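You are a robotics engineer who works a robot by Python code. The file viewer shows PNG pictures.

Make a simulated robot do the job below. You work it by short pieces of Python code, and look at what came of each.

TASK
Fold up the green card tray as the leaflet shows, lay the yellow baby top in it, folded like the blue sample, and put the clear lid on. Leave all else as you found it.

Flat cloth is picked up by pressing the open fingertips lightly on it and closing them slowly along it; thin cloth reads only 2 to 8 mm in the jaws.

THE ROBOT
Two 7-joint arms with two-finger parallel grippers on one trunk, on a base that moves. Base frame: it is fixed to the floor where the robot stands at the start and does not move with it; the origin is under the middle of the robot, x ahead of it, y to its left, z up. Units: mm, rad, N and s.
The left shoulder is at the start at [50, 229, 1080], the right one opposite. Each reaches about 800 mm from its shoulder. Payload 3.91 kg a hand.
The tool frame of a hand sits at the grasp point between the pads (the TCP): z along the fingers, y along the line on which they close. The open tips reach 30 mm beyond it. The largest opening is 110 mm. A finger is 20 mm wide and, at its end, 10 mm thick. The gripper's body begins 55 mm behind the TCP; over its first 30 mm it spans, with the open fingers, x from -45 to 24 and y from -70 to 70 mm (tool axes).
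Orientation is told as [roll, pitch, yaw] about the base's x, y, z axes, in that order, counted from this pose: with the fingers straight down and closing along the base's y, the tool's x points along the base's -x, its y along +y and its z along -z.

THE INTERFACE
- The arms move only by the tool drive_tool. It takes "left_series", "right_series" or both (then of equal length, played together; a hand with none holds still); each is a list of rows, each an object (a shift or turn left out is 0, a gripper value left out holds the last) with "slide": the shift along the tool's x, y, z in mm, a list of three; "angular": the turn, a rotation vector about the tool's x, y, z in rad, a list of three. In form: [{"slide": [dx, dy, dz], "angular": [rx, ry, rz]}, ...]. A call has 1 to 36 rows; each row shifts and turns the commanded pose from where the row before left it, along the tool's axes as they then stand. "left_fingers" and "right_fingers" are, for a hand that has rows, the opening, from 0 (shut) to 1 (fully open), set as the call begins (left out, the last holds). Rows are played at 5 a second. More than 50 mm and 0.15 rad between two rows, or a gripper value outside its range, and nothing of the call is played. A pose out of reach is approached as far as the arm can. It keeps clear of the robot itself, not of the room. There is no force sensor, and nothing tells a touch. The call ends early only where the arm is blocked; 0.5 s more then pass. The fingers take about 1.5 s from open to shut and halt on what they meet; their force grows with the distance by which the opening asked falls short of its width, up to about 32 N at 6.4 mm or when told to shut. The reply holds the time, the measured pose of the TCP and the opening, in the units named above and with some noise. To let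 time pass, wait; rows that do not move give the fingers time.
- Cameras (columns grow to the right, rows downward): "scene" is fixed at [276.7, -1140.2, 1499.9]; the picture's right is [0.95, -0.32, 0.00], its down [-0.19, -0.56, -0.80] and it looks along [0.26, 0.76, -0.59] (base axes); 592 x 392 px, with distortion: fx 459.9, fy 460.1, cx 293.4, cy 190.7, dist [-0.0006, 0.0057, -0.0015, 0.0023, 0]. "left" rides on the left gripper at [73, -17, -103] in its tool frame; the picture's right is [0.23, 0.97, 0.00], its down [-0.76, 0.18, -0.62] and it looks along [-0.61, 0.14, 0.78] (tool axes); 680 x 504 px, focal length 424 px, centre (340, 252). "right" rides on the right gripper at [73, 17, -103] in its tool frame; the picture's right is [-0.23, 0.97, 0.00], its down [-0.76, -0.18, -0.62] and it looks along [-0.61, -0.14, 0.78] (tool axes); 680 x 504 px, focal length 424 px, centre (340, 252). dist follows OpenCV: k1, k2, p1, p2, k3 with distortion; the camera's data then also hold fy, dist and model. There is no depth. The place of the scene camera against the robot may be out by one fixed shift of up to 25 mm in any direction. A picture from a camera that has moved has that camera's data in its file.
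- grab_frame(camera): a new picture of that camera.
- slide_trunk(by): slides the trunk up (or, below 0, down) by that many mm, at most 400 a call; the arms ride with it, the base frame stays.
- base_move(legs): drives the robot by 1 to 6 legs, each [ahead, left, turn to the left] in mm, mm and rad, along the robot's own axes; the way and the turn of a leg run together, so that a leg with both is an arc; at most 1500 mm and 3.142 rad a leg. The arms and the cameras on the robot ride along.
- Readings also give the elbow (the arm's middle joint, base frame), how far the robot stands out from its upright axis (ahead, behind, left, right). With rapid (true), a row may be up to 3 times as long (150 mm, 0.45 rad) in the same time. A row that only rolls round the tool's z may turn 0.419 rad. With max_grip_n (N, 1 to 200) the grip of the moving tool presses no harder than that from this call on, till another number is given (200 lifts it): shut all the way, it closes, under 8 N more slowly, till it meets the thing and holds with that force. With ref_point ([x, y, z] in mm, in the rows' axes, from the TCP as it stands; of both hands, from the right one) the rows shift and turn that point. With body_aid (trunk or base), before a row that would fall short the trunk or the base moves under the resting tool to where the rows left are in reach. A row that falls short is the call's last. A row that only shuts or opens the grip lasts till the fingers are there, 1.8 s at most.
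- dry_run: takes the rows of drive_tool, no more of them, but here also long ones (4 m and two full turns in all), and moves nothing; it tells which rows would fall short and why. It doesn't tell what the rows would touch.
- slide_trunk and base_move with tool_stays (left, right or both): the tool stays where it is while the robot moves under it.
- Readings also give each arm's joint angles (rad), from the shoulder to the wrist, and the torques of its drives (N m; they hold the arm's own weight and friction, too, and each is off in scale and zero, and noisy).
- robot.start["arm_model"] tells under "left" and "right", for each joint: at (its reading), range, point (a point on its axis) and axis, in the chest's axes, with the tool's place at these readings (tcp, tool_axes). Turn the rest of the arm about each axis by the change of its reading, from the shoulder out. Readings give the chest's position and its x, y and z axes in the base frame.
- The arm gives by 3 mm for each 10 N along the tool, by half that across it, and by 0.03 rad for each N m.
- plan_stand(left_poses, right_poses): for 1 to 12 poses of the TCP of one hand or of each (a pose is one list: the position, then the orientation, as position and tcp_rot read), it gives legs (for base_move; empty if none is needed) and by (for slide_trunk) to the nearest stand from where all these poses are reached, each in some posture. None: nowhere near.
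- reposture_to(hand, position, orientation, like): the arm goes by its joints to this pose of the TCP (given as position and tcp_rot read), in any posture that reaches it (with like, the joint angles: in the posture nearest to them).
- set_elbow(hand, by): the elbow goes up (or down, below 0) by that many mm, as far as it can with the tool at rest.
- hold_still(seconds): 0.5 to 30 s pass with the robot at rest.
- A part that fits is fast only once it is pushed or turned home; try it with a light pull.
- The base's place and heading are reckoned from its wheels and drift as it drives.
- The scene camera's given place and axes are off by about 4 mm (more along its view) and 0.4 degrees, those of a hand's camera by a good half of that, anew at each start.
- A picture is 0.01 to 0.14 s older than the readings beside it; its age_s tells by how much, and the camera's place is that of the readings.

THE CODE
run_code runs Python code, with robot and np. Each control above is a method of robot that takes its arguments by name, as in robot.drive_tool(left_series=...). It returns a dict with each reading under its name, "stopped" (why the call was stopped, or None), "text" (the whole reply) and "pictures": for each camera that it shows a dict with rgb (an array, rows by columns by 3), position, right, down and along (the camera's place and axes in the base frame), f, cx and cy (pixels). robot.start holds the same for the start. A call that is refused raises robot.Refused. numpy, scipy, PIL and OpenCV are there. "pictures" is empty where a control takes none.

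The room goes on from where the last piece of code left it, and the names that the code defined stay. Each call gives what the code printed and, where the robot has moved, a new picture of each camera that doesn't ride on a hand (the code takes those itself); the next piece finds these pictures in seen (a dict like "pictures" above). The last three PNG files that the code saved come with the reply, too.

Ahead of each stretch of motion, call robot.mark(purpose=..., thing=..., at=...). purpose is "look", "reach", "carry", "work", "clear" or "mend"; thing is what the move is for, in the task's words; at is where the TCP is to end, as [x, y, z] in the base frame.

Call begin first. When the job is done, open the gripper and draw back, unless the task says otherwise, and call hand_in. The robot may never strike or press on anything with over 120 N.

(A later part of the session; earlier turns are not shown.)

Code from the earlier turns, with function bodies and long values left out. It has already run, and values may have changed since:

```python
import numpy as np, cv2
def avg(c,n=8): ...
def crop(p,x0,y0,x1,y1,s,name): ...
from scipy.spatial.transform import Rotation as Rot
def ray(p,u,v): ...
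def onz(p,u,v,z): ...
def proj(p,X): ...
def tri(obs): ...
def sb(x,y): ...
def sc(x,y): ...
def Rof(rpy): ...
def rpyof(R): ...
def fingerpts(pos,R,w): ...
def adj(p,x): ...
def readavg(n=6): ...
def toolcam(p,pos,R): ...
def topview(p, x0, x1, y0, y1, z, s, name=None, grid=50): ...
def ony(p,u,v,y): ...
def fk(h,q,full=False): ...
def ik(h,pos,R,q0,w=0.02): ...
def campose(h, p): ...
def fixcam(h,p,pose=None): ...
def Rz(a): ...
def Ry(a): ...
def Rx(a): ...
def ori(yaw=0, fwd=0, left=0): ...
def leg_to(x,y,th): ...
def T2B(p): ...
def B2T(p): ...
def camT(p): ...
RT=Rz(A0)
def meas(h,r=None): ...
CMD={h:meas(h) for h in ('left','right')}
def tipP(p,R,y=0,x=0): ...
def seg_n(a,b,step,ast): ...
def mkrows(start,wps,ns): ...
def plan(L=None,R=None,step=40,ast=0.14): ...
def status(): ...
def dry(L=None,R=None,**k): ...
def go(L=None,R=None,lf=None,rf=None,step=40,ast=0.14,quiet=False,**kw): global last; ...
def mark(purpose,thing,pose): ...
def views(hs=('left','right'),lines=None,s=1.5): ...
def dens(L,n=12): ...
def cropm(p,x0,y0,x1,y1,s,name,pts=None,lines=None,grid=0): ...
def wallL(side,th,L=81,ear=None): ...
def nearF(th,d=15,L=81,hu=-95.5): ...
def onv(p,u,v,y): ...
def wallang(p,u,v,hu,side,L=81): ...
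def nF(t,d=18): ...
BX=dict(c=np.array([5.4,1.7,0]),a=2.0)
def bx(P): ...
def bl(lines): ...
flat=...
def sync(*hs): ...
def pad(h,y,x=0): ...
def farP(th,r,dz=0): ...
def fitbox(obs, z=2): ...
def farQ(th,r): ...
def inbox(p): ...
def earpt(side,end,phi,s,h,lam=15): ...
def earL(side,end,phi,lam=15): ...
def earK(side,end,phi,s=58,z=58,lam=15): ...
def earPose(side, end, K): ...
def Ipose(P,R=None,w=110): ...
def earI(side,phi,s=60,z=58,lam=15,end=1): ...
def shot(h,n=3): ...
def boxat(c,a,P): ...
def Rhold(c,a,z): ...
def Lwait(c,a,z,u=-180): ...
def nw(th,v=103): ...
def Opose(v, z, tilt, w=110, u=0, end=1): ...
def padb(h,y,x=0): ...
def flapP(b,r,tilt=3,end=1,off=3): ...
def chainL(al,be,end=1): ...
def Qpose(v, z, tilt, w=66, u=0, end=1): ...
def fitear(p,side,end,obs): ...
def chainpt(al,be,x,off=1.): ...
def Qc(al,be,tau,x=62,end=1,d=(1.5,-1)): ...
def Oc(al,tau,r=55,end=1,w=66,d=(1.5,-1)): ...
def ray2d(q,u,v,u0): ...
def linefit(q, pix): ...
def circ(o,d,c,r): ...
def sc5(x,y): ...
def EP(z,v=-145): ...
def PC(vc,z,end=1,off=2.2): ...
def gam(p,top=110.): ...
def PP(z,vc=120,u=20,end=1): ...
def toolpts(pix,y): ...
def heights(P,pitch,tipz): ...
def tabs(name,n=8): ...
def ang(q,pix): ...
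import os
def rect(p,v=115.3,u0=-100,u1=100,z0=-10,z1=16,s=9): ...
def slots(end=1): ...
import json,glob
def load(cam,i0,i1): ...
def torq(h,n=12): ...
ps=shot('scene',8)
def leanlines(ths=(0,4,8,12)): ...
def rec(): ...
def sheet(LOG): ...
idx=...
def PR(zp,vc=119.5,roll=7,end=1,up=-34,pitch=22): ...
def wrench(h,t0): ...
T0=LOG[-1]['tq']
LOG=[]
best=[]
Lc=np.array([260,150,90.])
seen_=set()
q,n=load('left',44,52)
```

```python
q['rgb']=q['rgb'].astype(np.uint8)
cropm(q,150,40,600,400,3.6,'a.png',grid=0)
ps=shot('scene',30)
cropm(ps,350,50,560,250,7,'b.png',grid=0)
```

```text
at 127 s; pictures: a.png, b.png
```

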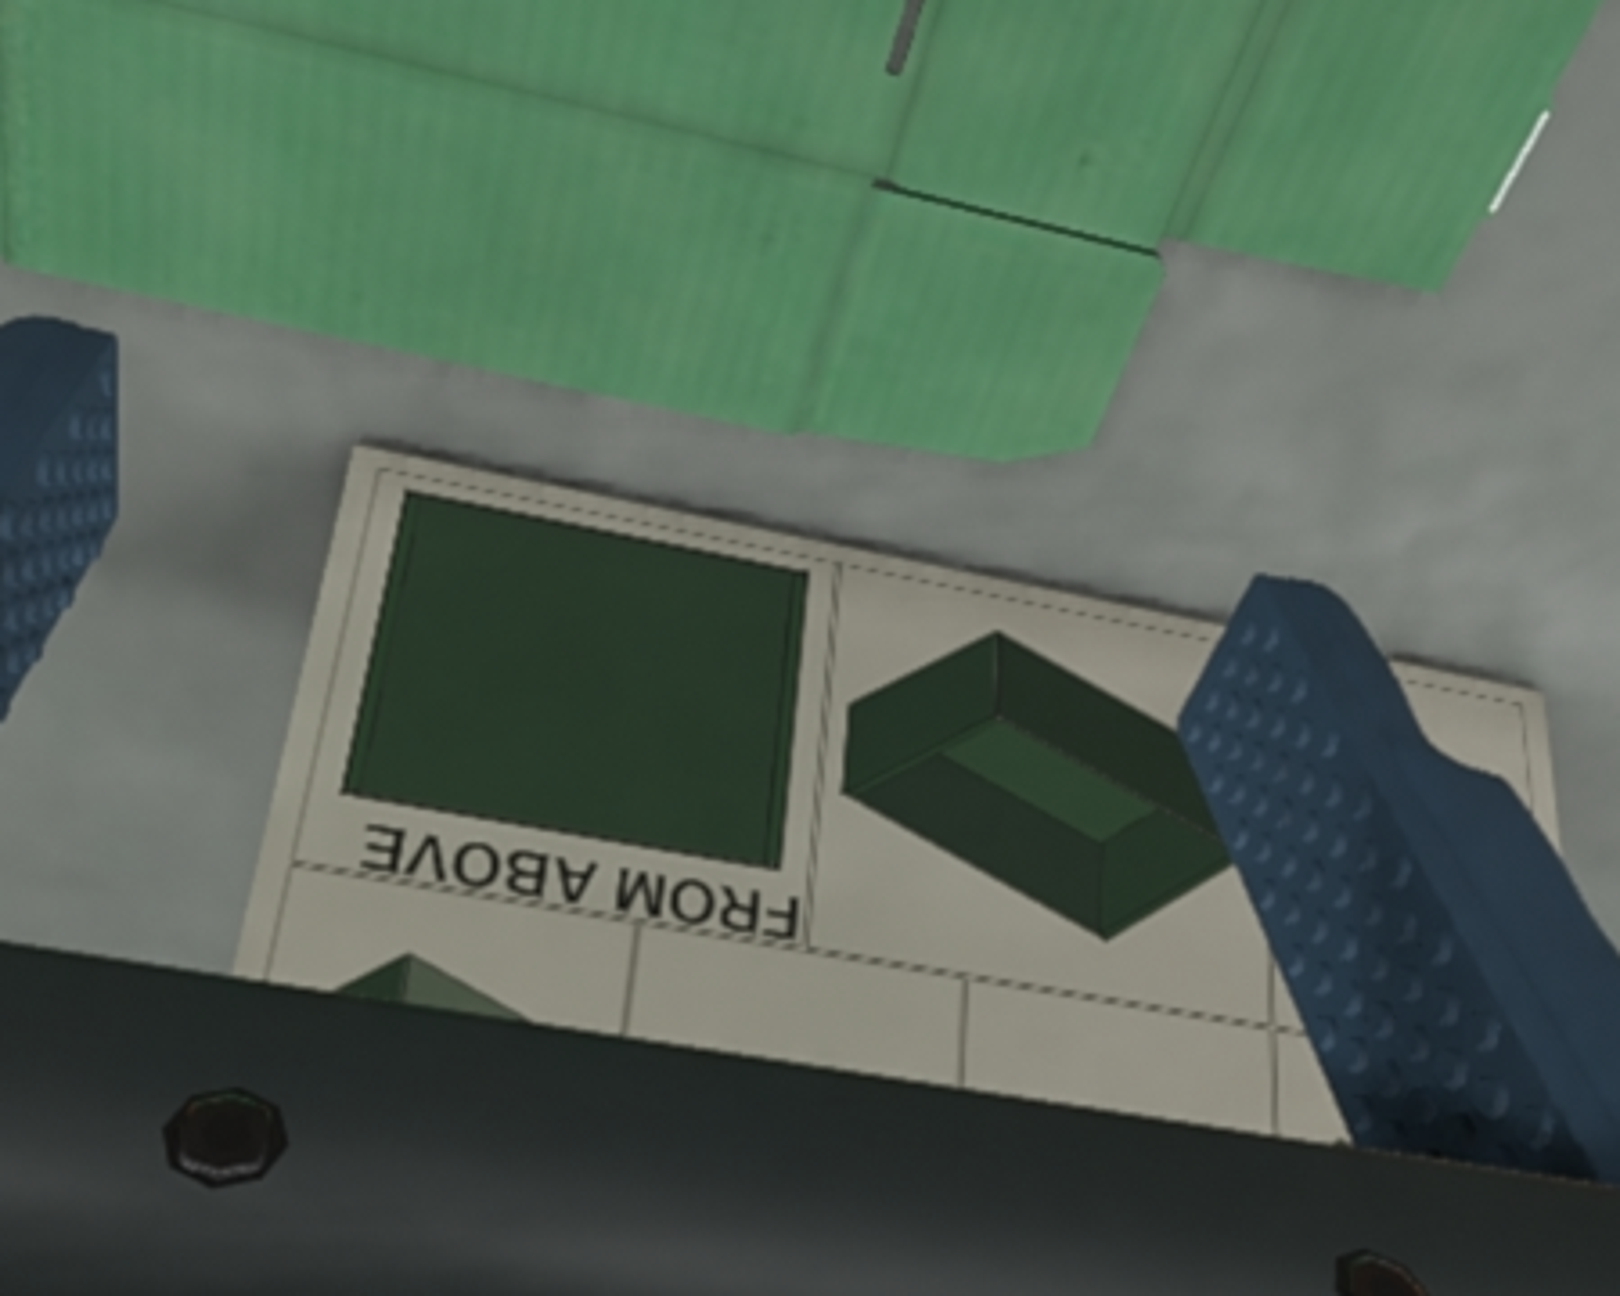

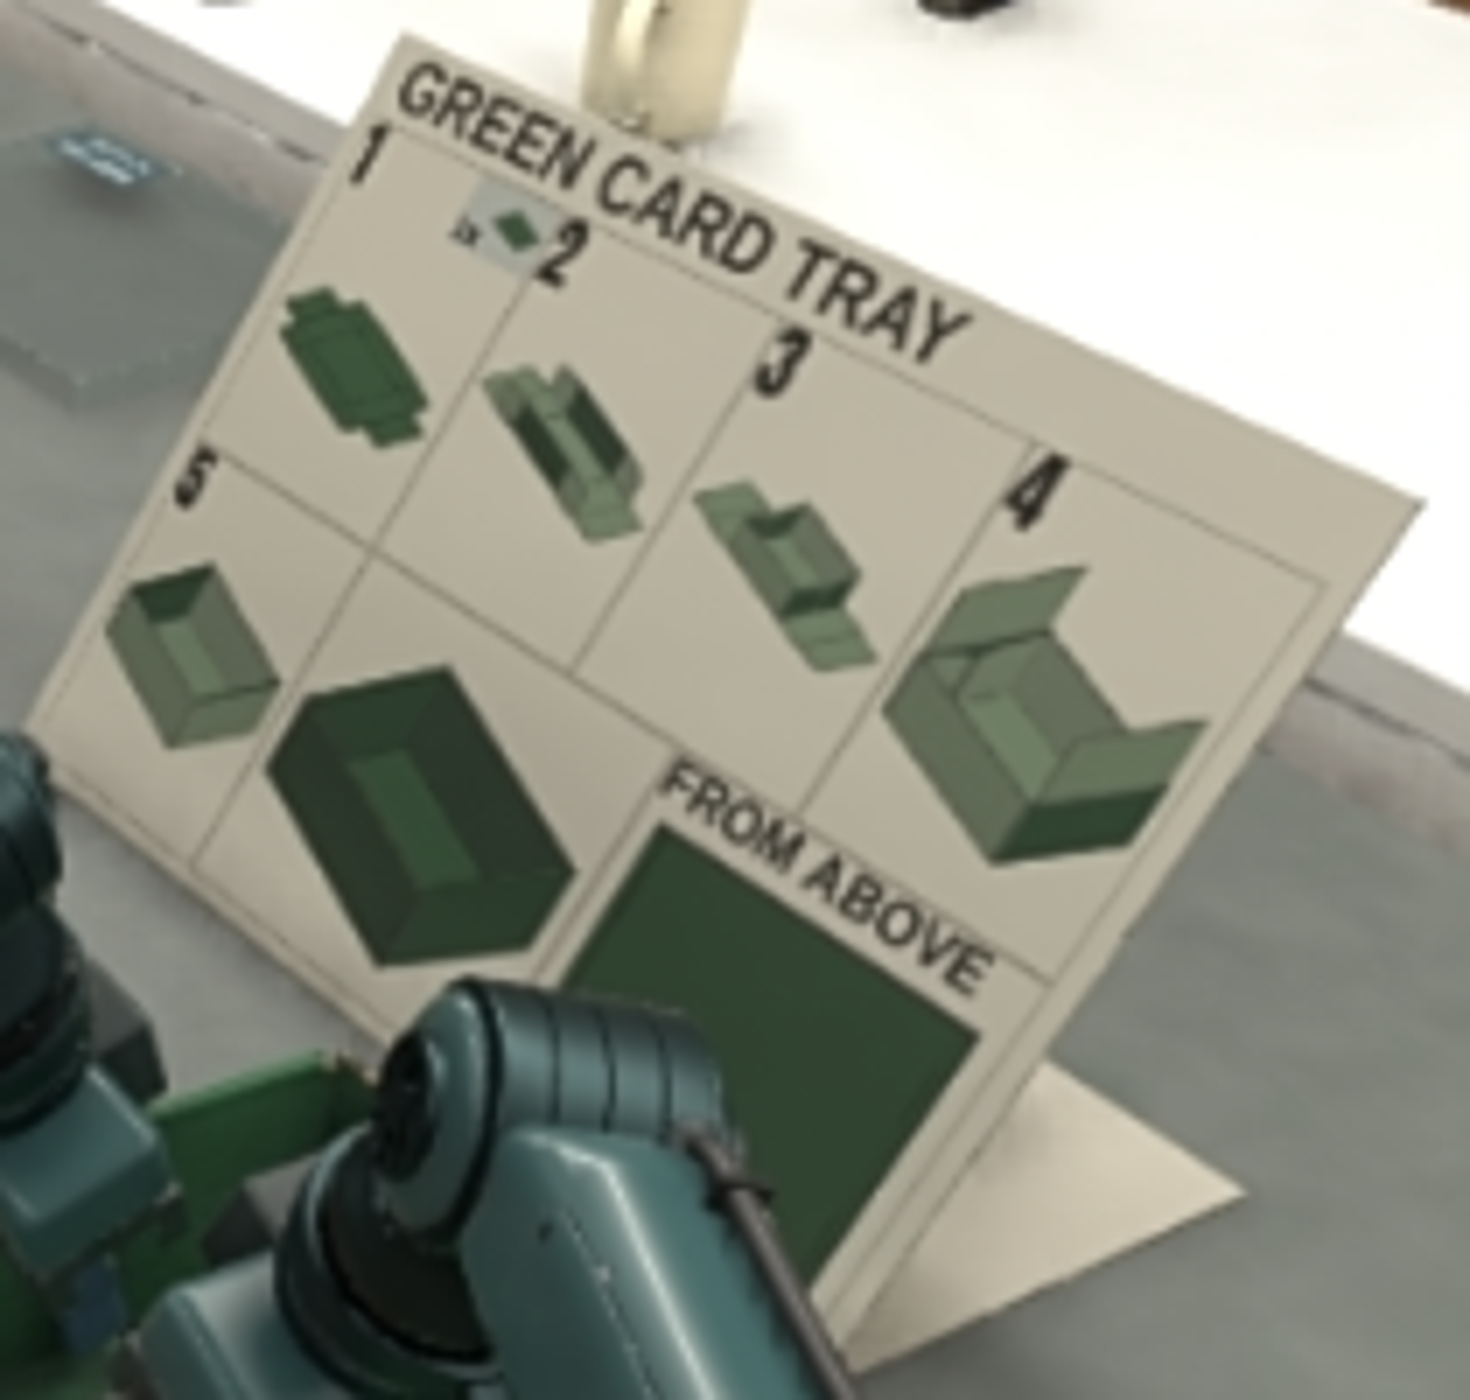

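```python
LOG=[]
go(L=[PR(86)],step=8,quiet=True)
go(L=[PR(86)],lf=19,max_grip_n=5,quiet=True)
go(L=[PR(86)]*4,lf=0,max_grip_n=5); rec(); print(wrench('left',T0))
sheet(LOG)
cropm(gam(LOG[-1]['pl'],110.),200,0,680,400,2.5,'c.png',grid=20)
```

```text
4 rows t 130.1
left tip [ 35.1 116.5  17. ] err [ 0.2 -0.9  0.4] rot [-0.01  0.   -0.  ] w 16.3 q [ 1.17  0.52 -1.78  1.74  0.72 -1.27  1.41]
right tip [13.9 16.2 28.5] err [-0.4 -1.8  0.5] rot [-0.  0. -0.] w 110.0 q [ 0.92  0.39 -1.34  1.51  1.2  -1.11 -0.53]
[-0.5  1.4  7.8]
at 130 s; pictures: scene, a.png, b.png, c.png
```

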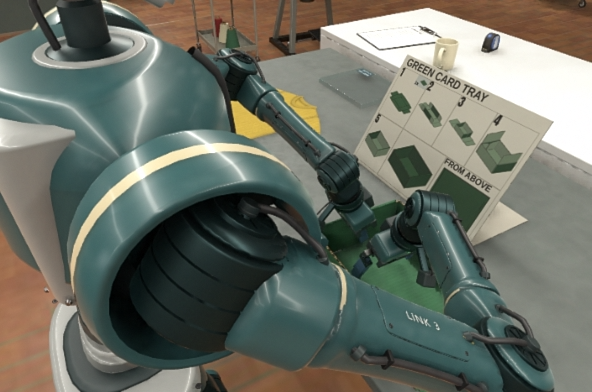

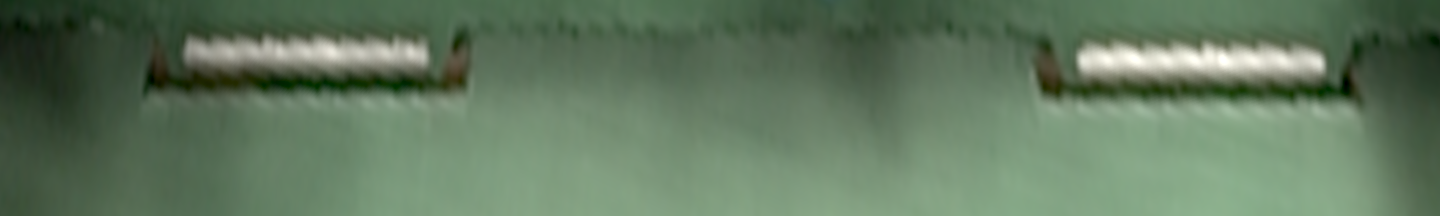

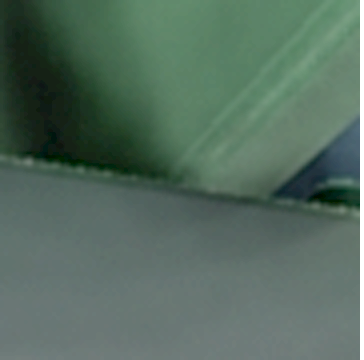

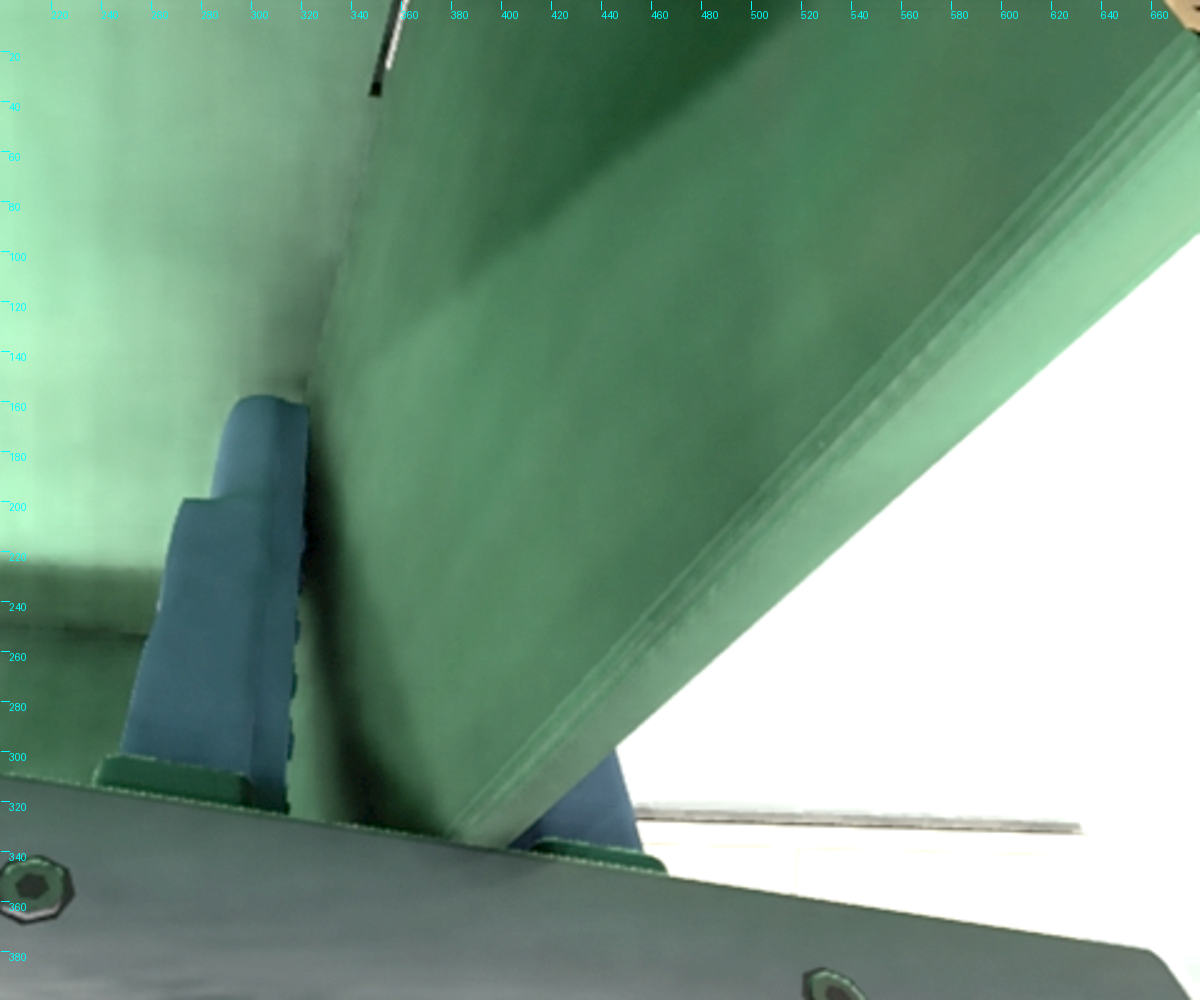

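```python
go(L=[PR(74)],step=6); rec(); print(wrench('left',T0))
go(L=[PR(62)],step=6); rec(); print(wrench('left',T0))
sheet(LOG)
cropm(gam(LOG[-1]['pl'],110.),200,0,680,400,2.5,'c.png',grid=20)
```

```text
2 rows t 130.9
left tip [ 34.4 116.5  15.8] err [-0.5 -0.8 11.2] rot [-0.01  0.   -0.01] w 16.8 q [ 1.16  0.51 -1.78  1.73  0.72 -1.26  1.4 ]
right tip [11.6 17.1 29.4] err [-2.8 -0.9  1.4] rot [-0.  0. -0.] w 110.0 q [ 0.92  0.39 -1.34  1.51  1.19 -1.1  -0.53]
[-4.2  8.7 31. ]
2 rows t 131.9
left tip [ 32.9 116.1  11.5] err [-1.5 -1.  19.1] rot [-0.01  0.02 -0.01] w 17.3 q [ 1.15  0.51 -1.77  1.71  0.74 -1.26  1.38]
right tip [10.7 17.9 29.6] err [-3.7 -0.1  1.6] rot [-0. -0. -0.] w 110.0 q [ 0.92  0.39 -1.34  1.51  1.19 -1.1  -0.53]
[-6.5 11.6 48.3]
at 132 s; pictures: scene, a.png, b.png, c.png
```

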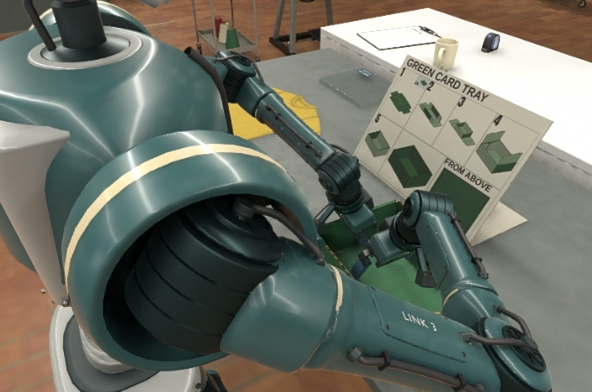

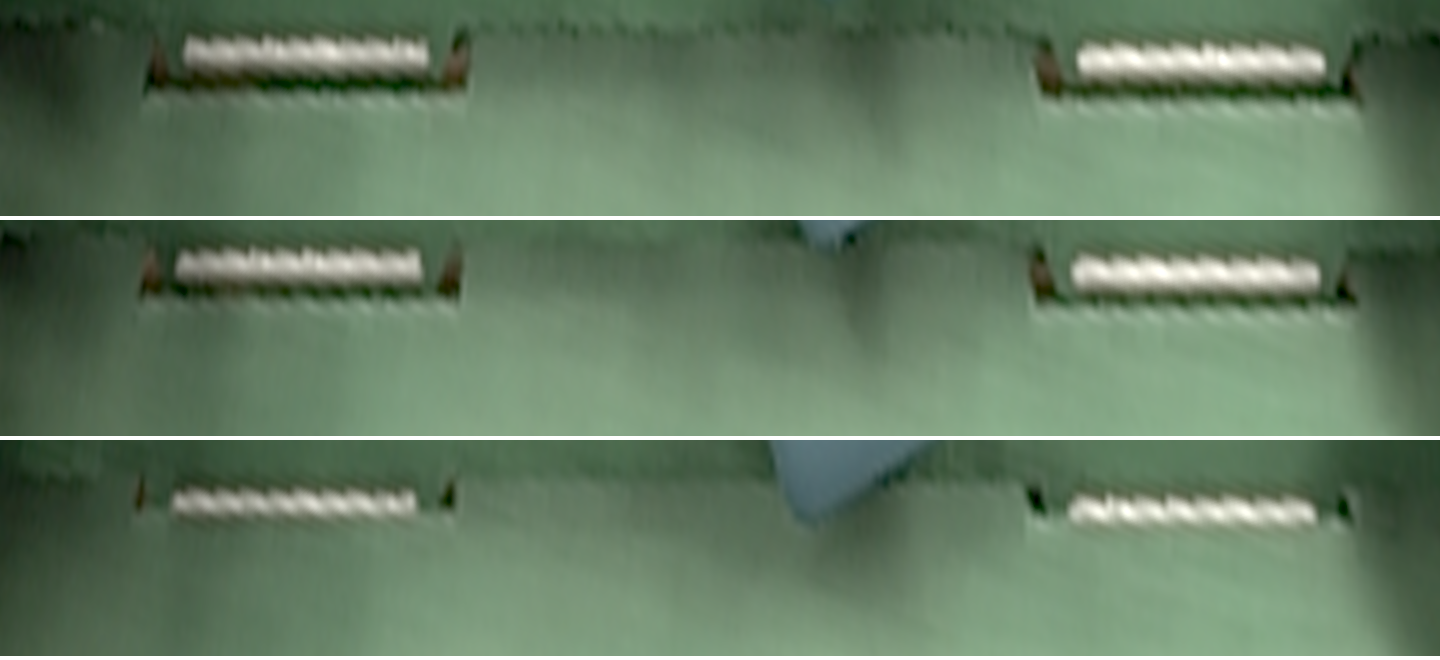

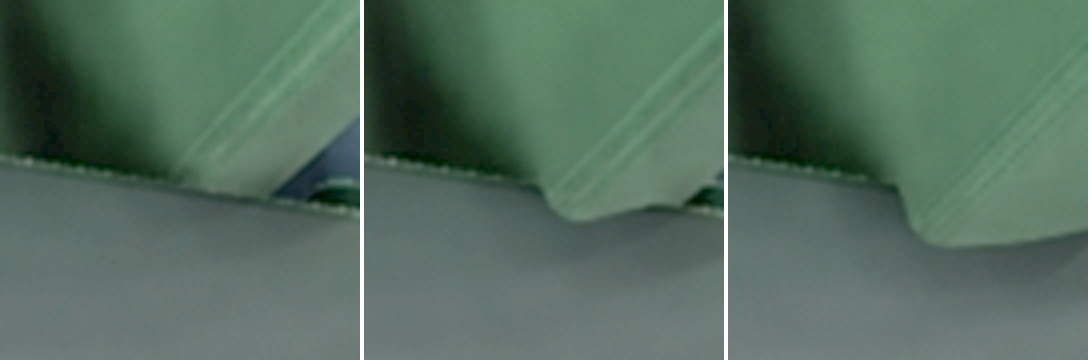

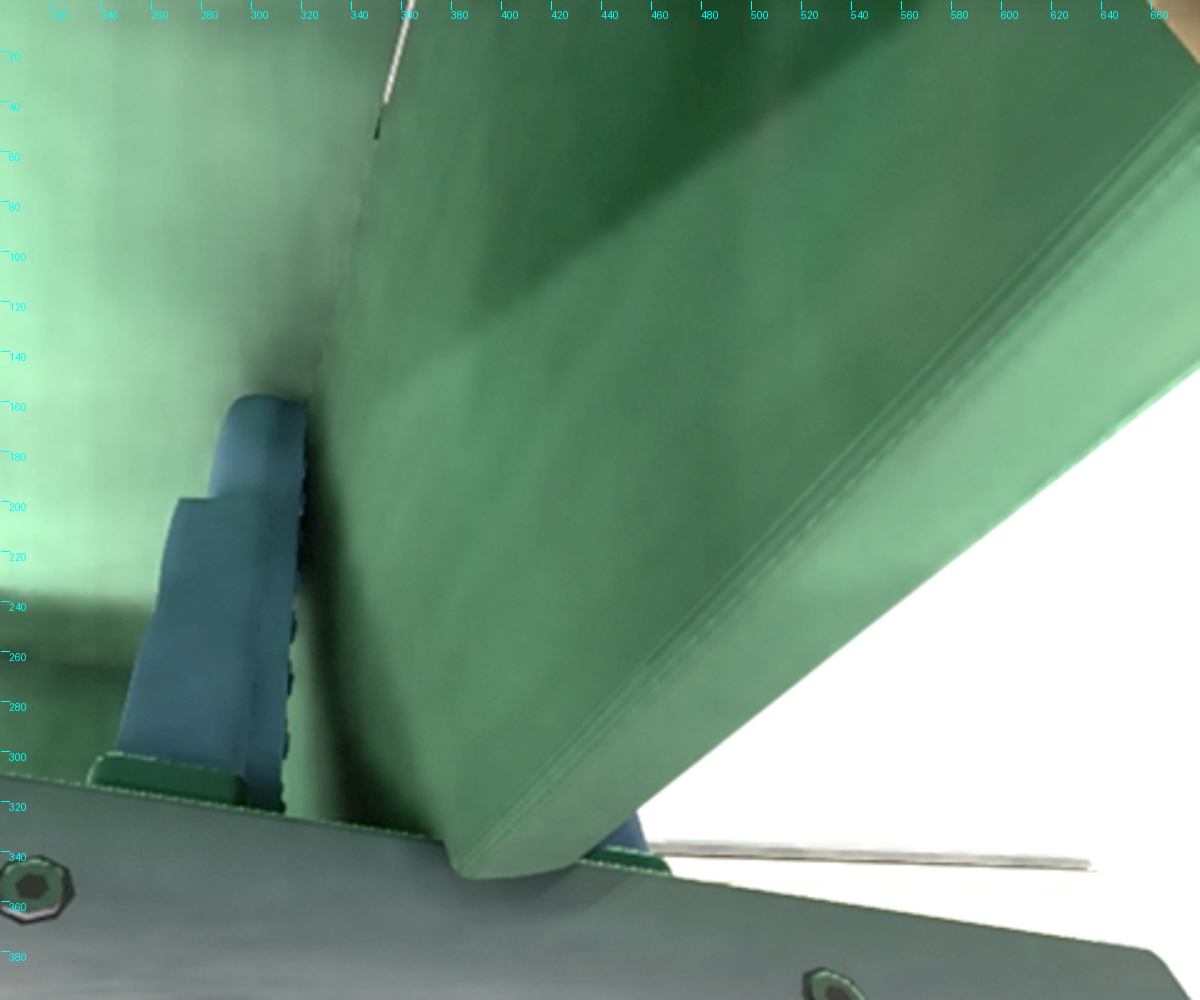

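```python
LOG=LOG[-1:]
go(L=[PR(54)],step=4); rec(); print(wrench('left',T0))
sheet(LOG)
cropm(gam(LOG[-1]['pl'],110.),200,0,680,400,2.5,'c.png',grid=20)
```

```text
STOPPED t: 133.1
left_position: [666.2, -474.5, 861.8]
left_tcp_rot: [0.104, -0.335, 0.095]
left_grip_width: 16.7
left_joint angles: [1.152, 0.511, -1.752, 1.702, 0.77, -1.258, 1.349]
left_joint torques: [10.04, 0.42, 3.49, -0.27, -0.22, 0.19, -0.06]
left_elbow: [467.4, -251.9, 1141.0]
right_position: [668.7, -582.0, 877.4]
right_tcp_rot: [0.003, -0.436, 1.712]
right_grip_width: 110.0
right_joint angles: [0.92, 0.394, -1.342, 1.511, 1.196, -1.108, -0.527]
right_joint torques: [12.13, 0.2, 3.94, 4.07, 0.2, 0.19, 0.03]
right_elbow: [570.1, -939.0, 1082.8]
left joints allow a turn about the tool's z of: [4.887, -2.618]
trunk travel left (down, up): [-479.0, 24.0]
robot x, y, heading: [230.9, -665.7, 0.176]
stands out: [516.0, 295.0, 427.0, 397.0]
chest position: [229.3, -663.3, 1256.9]
chest axes: [[0.985, 0.1727, 0.0014], [-0.1727, 0.985, 0.0001], [-0.0013, -0.0003, 1.0]]
stopped in row 2 (left hand): the arm was blocked; the commanded pose is now the measured one
left tip [ 38.2 112.7  13.6] err [0. 0. 0.] rot [0. 0. 0.] w 16.7 q [ 1.15  0.51 -1.75  1.7   0.77 -1.26  1.35]
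right tip [12.7 16.6 30.2] err [-1.6 -1.5  2.2] rot [-0.  0. -0.] w 110.0 q [ 0.92  0.39 -1.34  1.51  1.2  -1.11 -0.53]
Traceback (most recent call last):
  File "code91", line 2, in <module>
    go(L=[PR(54)],step=4); rec(); print(wrench('left',T0))
    ~~^^^^^^^^^^^^^^^^^^^
  File "code13", line 46, in go
    status(); raise RuntimeError('stopped')
              ^^^^^^^^^^^^^^^^^^^^^^^^^^^^^
RuntimeError: stopped
at 133 s; pictures: scene
```

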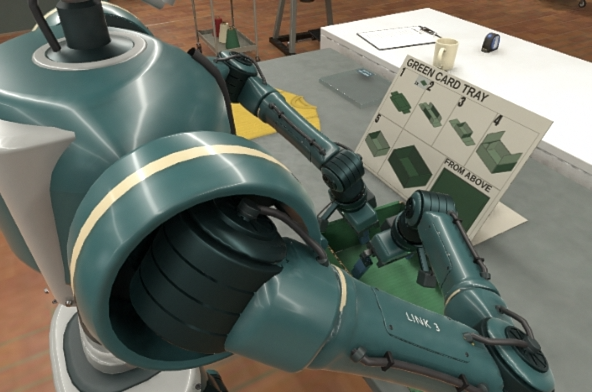

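```python
rec(); print(wrench('left',T0))
sheet(LOG)
cropm(gam(LOG[-1]['pl'],110.),200,0,680,400,2.5,'c.png',grid=20)
```

```text
[0.8 1.1 9.9]
at 133 s; pictures: a.png, b.png, c.png
```

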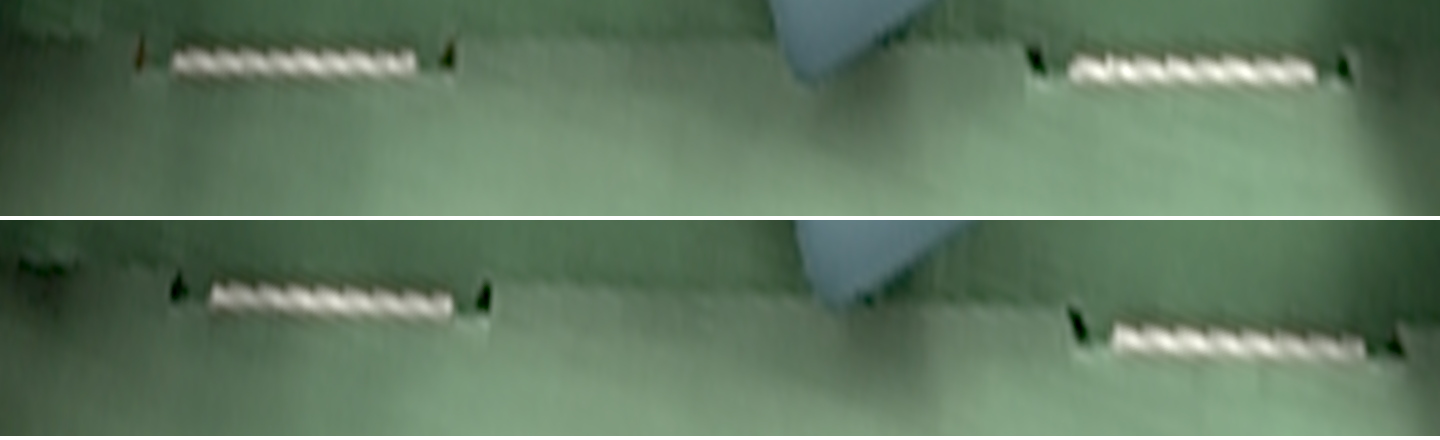

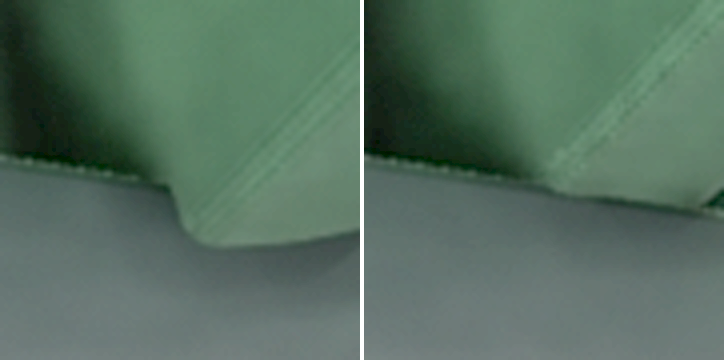

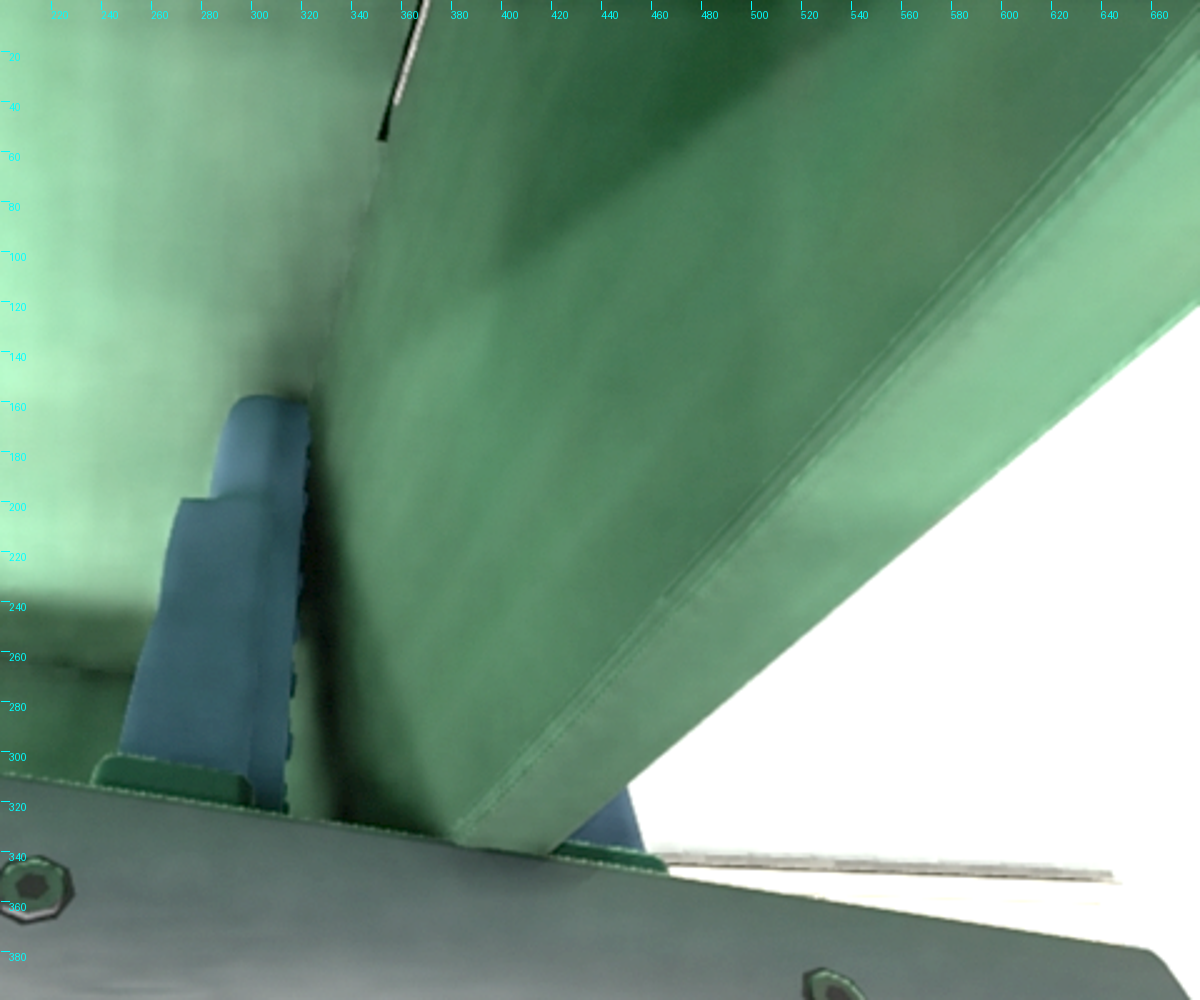

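```python
P1=PR(125,116,4); P2=PR(185,112,0)
mark('clear','green card tray: left inner wall',P2)
go(L=[PR(90,116.5,6),P1,P2],lf=45,max_grip_n=200,step=30)
LOG=LOG[-1:]; rec(); sheet(LOG)
V=views(('right','left'),s=1.5); os.replace('a.png','c.png'); sheet(LOG); cropm(gam(V['left'],150.),0,0,680,504,1.6,'b.png',grid=50)
```

```text
6 rows t 134.6
left tip [ 31.6 105.4 110.6] err [-3.5  3.6 -4.8] rot [ 0.01 -0.01  0.01] w 44.6 q [ 1.27  0.62 -1.65  1.96  0.84 -1.36  1.41]
right tip [12.3 17.2 28.5] err [-2.  -0.9  0.5] rot [-0.  0. -0.] w 110.0 q [ 0.92  0.39 -1.34  1.51  1.2  -1.11 -0.53]
at 135 s; pictures: scene, c.png, a.png, b.png
```

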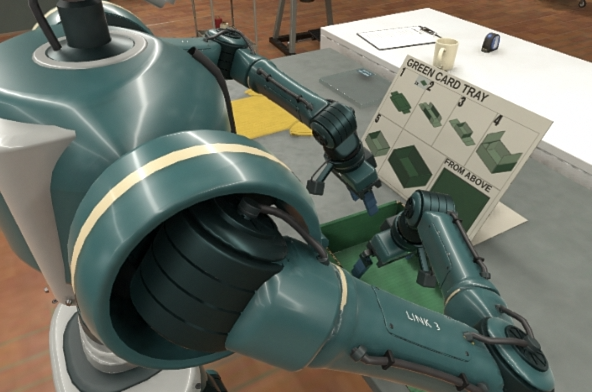

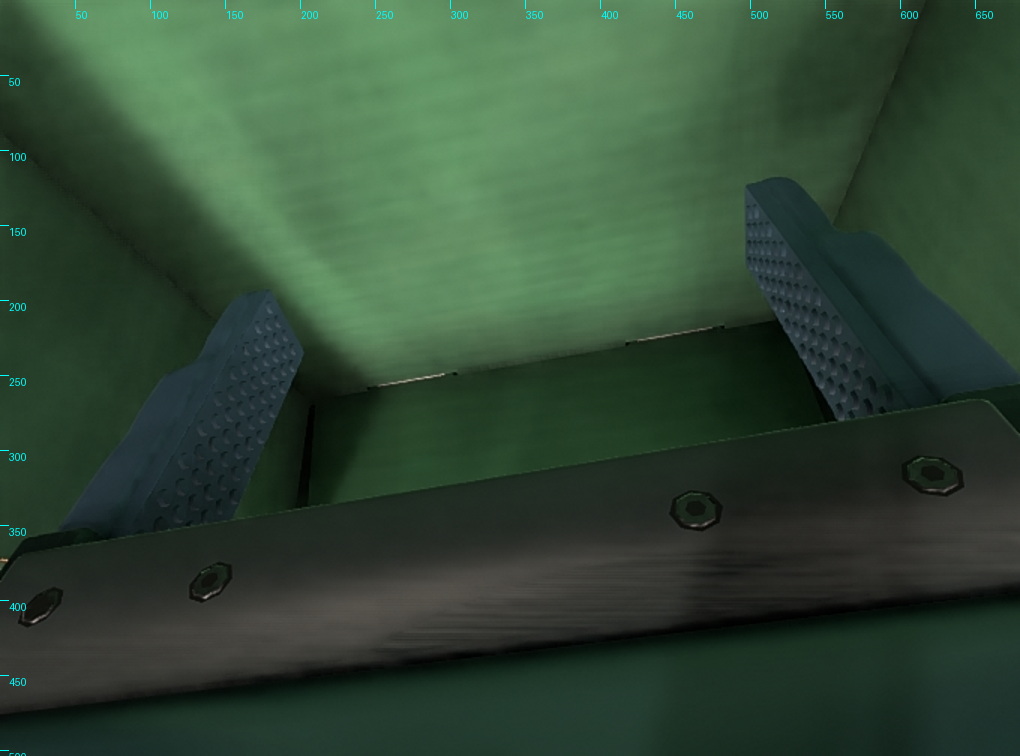

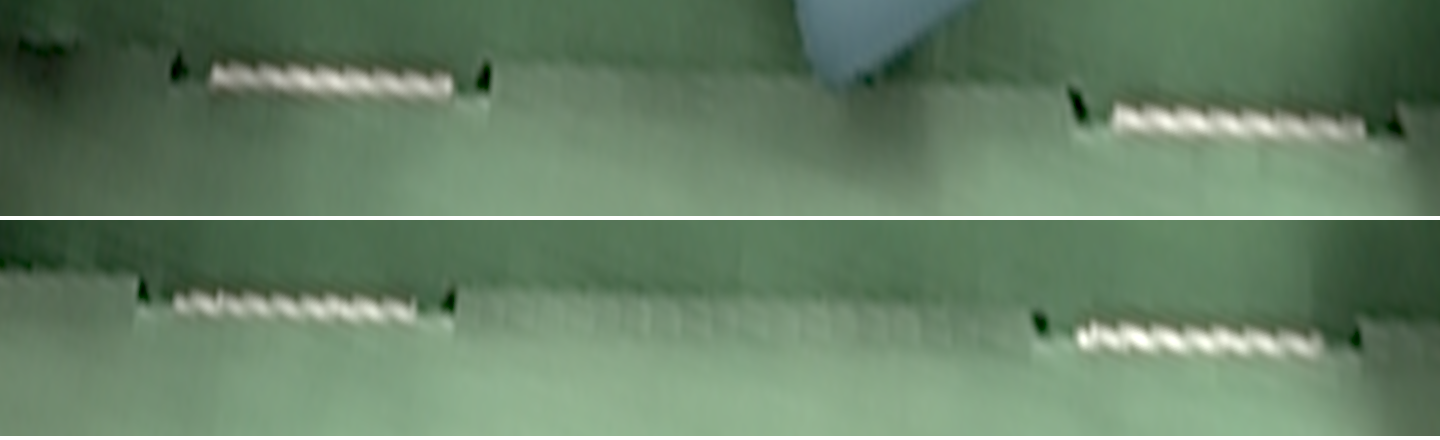

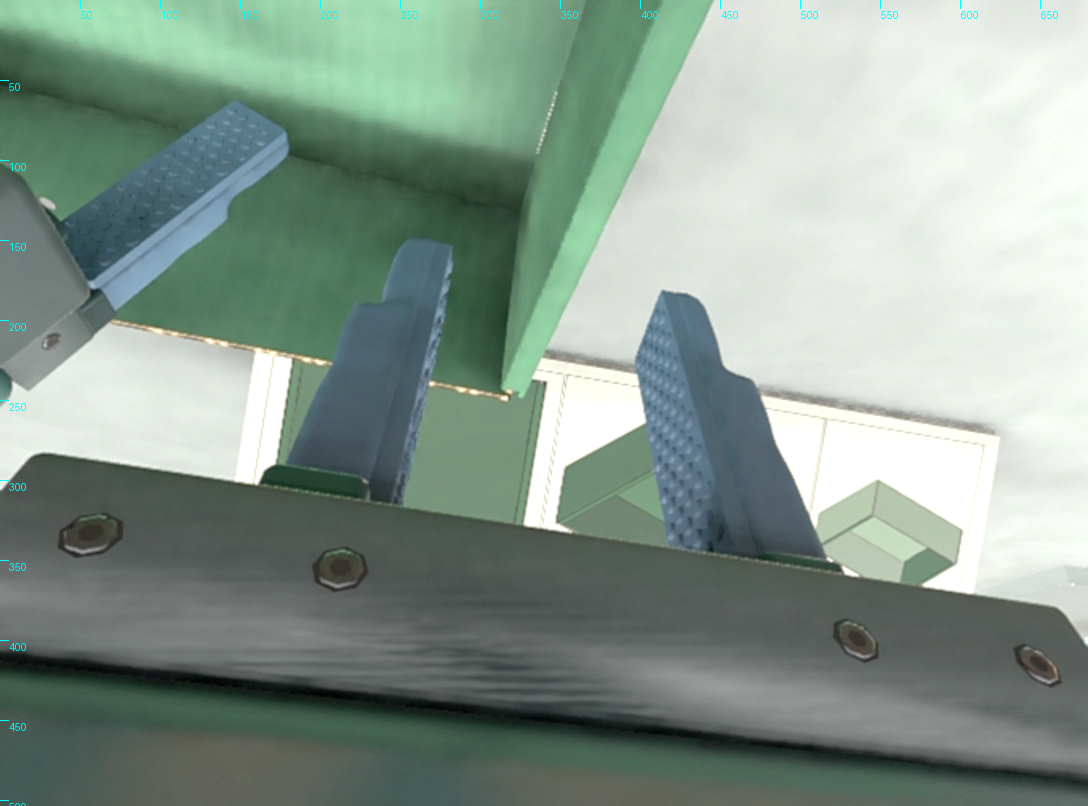

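```python
import linecache,re
keys=[k for k in linecache.cache if re.fullmatch(r'code\d+',k)]
keys.sort(key=lambda k:int(k[4:]))
print(keys[0],keys[-1],len(keys))
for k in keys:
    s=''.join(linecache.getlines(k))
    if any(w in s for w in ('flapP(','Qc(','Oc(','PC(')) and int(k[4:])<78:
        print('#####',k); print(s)
```

```text
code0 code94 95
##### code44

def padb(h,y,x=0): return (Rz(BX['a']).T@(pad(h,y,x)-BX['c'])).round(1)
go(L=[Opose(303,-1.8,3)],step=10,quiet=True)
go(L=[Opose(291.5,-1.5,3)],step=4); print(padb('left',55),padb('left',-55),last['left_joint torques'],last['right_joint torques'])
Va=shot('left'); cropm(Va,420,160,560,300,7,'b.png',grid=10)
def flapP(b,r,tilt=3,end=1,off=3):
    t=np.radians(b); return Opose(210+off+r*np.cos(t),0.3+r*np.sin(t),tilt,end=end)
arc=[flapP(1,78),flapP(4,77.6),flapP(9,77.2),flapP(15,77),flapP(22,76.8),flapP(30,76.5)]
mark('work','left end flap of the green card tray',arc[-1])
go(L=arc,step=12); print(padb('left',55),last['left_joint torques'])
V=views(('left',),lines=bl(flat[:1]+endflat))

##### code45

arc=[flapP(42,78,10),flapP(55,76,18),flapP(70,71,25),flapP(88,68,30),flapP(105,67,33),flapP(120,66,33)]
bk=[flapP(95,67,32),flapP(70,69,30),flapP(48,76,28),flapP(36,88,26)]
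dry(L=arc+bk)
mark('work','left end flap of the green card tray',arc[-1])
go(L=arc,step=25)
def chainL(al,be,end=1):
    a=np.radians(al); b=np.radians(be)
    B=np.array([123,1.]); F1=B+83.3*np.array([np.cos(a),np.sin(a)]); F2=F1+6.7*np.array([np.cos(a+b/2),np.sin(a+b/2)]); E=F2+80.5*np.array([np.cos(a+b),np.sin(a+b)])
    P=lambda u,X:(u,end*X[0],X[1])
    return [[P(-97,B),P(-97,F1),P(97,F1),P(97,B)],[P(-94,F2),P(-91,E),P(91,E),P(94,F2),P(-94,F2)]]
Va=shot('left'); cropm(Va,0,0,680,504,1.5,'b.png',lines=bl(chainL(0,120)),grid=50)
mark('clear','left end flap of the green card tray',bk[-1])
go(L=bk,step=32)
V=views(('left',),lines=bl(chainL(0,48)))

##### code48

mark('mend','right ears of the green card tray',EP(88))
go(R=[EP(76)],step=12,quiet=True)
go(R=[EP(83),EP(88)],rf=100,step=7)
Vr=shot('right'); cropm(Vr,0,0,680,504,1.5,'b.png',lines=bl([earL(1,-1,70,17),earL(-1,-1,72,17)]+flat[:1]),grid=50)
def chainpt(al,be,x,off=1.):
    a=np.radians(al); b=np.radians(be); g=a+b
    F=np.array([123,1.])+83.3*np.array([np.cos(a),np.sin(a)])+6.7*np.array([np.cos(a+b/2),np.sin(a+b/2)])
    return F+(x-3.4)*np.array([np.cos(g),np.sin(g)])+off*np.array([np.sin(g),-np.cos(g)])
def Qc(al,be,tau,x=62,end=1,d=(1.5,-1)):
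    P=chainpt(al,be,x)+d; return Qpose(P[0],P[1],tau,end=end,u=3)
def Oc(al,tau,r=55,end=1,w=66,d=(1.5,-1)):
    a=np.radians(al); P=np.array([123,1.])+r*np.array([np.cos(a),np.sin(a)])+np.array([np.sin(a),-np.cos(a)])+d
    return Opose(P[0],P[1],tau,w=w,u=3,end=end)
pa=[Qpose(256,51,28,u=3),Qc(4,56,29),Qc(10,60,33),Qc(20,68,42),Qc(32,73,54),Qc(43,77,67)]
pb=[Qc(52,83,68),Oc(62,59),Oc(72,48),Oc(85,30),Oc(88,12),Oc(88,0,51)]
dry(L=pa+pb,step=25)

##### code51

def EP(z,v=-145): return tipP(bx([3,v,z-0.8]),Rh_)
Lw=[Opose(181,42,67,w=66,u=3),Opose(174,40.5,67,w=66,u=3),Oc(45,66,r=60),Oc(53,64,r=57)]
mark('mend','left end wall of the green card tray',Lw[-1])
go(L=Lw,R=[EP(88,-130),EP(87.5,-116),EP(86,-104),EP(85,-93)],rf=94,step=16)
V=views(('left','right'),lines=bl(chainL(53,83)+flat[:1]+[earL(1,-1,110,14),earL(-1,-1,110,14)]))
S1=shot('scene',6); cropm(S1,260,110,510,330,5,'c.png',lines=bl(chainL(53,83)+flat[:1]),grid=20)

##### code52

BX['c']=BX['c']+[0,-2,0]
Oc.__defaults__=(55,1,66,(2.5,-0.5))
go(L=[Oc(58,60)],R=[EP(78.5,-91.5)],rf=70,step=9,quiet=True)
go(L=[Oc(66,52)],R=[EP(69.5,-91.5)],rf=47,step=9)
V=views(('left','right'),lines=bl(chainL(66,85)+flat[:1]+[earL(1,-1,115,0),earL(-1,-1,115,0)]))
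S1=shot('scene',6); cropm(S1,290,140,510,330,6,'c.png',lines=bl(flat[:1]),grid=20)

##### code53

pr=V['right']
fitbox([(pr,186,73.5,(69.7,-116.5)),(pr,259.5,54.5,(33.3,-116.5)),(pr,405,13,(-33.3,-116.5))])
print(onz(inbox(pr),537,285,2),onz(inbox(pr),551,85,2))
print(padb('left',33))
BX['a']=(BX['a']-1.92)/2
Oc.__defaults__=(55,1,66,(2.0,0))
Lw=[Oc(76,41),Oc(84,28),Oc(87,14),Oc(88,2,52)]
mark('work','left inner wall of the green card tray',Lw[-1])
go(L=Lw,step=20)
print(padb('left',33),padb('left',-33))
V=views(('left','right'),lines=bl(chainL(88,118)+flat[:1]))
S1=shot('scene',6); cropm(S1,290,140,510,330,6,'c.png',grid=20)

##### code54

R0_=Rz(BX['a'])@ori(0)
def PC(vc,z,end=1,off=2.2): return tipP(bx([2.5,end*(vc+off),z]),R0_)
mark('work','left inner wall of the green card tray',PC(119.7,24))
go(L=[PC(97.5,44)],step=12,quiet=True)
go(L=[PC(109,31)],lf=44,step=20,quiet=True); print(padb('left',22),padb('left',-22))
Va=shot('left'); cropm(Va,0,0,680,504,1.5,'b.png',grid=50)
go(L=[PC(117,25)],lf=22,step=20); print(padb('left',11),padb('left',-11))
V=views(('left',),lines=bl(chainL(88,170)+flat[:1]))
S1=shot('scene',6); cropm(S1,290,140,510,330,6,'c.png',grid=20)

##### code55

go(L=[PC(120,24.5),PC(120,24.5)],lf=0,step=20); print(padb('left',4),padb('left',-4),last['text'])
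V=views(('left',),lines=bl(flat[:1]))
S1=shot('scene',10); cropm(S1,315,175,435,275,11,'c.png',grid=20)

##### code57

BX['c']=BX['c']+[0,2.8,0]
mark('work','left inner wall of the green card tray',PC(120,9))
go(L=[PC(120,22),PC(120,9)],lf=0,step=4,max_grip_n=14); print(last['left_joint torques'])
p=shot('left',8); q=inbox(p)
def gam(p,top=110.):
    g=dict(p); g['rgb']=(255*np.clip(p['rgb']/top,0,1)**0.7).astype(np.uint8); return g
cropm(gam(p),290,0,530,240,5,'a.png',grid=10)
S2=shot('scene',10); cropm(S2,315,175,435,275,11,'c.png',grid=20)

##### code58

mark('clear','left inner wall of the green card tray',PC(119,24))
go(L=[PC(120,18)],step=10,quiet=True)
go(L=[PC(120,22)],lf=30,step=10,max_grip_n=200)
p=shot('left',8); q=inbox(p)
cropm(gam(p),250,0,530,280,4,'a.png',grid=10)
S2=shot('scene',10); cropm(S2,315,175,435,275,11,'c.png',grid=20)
at 135 s; pictures: none, as the robot has not moved
```

```python
BX['c']=np.array([10.6,-7.9,0]); BX['a']=-3.5
def bo(yaw=0,fwd=0,left=0): return Rz(BX['a'])@ori(yaw,fwd,left)
def WL(w,z,t,u=0): return tipP(bx([u,-w,z]),bo(-90,0,-t))
Rw=[tipP(bx([0,5,105]),bo(88,0,20)),tipP(bx([0,-80,140]),bo(60,0,10)),tipP(bx([0,-170,145]),bo(25,0,4)),tipP(bx([0,-235,120]),bo(0,0,3))]
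Lw=[tipP(bx([18,125,135]),bo(-5,19,0)),tipP(bx([12,100,155]),bo(-30,12,-8)),tipP(bx([6,40,160]),bo(-62,5,-18)),WL(45,150,28)]
dry(L=Lw+[WL(150,120,30),WL(178,85,30),WL(178,14,30),WL(103,12,35)],R=Rw+[Opose(304,16,3,w=80,end=-1)])
```

```text
23 rows
every row is in reach
at 135 s; pictures: scene
```

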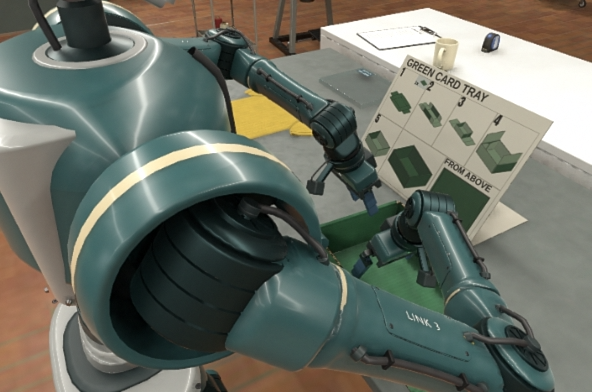

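```python
from scipy.spatial import cKDTree
def boxpts(x,y,z,d=8):
    g=[np.linspace(a,b,max(2,int((b-a)/d)+1)) for a,b in (x,y,z)]
    P=np.array(np.meshgrid(*g)).reshape(3,-1).T
    m=np.zeros(len(P),bool)
    for i,(a,b) in enumerate((x,y,z)): m|=np.isclose(P[:,i],a)|np.isclose(P[:,i],b)
    return P[m]
def handpts(h,w):
    s=-1 if h=='left' else 1
    P=[boxpts((-10,10),(w/2,w/2+10),(5,30),5),boxpts((-10,10),(-w/2-10,-w/2),(5,30),5),boxpts((-12,12),(w/2,w/2+17),(-55,5),6),boxpts((-12,12),(-w/2-17,-w/2),(-55,5),6),
       boxpts((-45,24),(-70,70),(-85,-55)),boxpts((-48,45),(-48,48),(-230,-85),12),boxpts((55,108),(s*17-26,s*17+26),(-135,-86))]
    return np.vstack(P)
def rowposes(h,rows):
    p,R=CMD[h]; out=[]
    for r in rows:
        p=p+R@np.array(r['slide']); R=R@Rot.from_rotvec(r['angular']).as_matrix(); out.append((p,R))
    return out
def gap(L=None,R=None,wl=40,wr=80,step=40,ast=0.14):
    W,a,n=plan(L,R,step,ast); PL=rowposes('left',a['left_series']) if L else [CMD['left']]*n; PRr=rowposes('right',a['right_series']) if R else [CMD['right']]*n
    A,B=handpts('left',wl),handpts('right',wr)
    return [int(cKDTree(pl+A@Rl.T).query(pr+B@Rr.T)[0].min()) for (pl,Rl),(pr,Rr) in zip(PL,PRr)]
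print(gap(Lw,Rw,45,110))
```

```text
[35, 42, 34, 44, 52, 56, 51, 50, 57, 70, 87, 99, 105, 107, 110, 111]
at 135 s; pictures: none, as the robot has not moved
```

```python
mark('reach','right end of the green card tray',Rw[-1])
go(L=Lw,R=Rw,lf=30,rf=80)
V=views(lines=bl(flat[:1]+chainL(0,0,-1)+[earL(1,-1,72,2),earL(-1,-1,72,2)]))
```

```text
16 rows t 138.9
left tip [  5.7 -50.1 143.6] err [-2.6  2.6 -6.3] rot [ 0.   -0.01  0.01] w 29.7 q [ 1.31  0.4  -1.56  1.66  1.51 -1.05 -0.42]
right tip [  -6.8 -242.5  120.9] err [-3.1 -0.   0.9] rot [-0. -0. -0.] w 79.8 q [ 0.96  0.95 -1.13  1.9   1.25 -1.57  0.93]
at 139 s; pictures: scene, a.png, b.png
```

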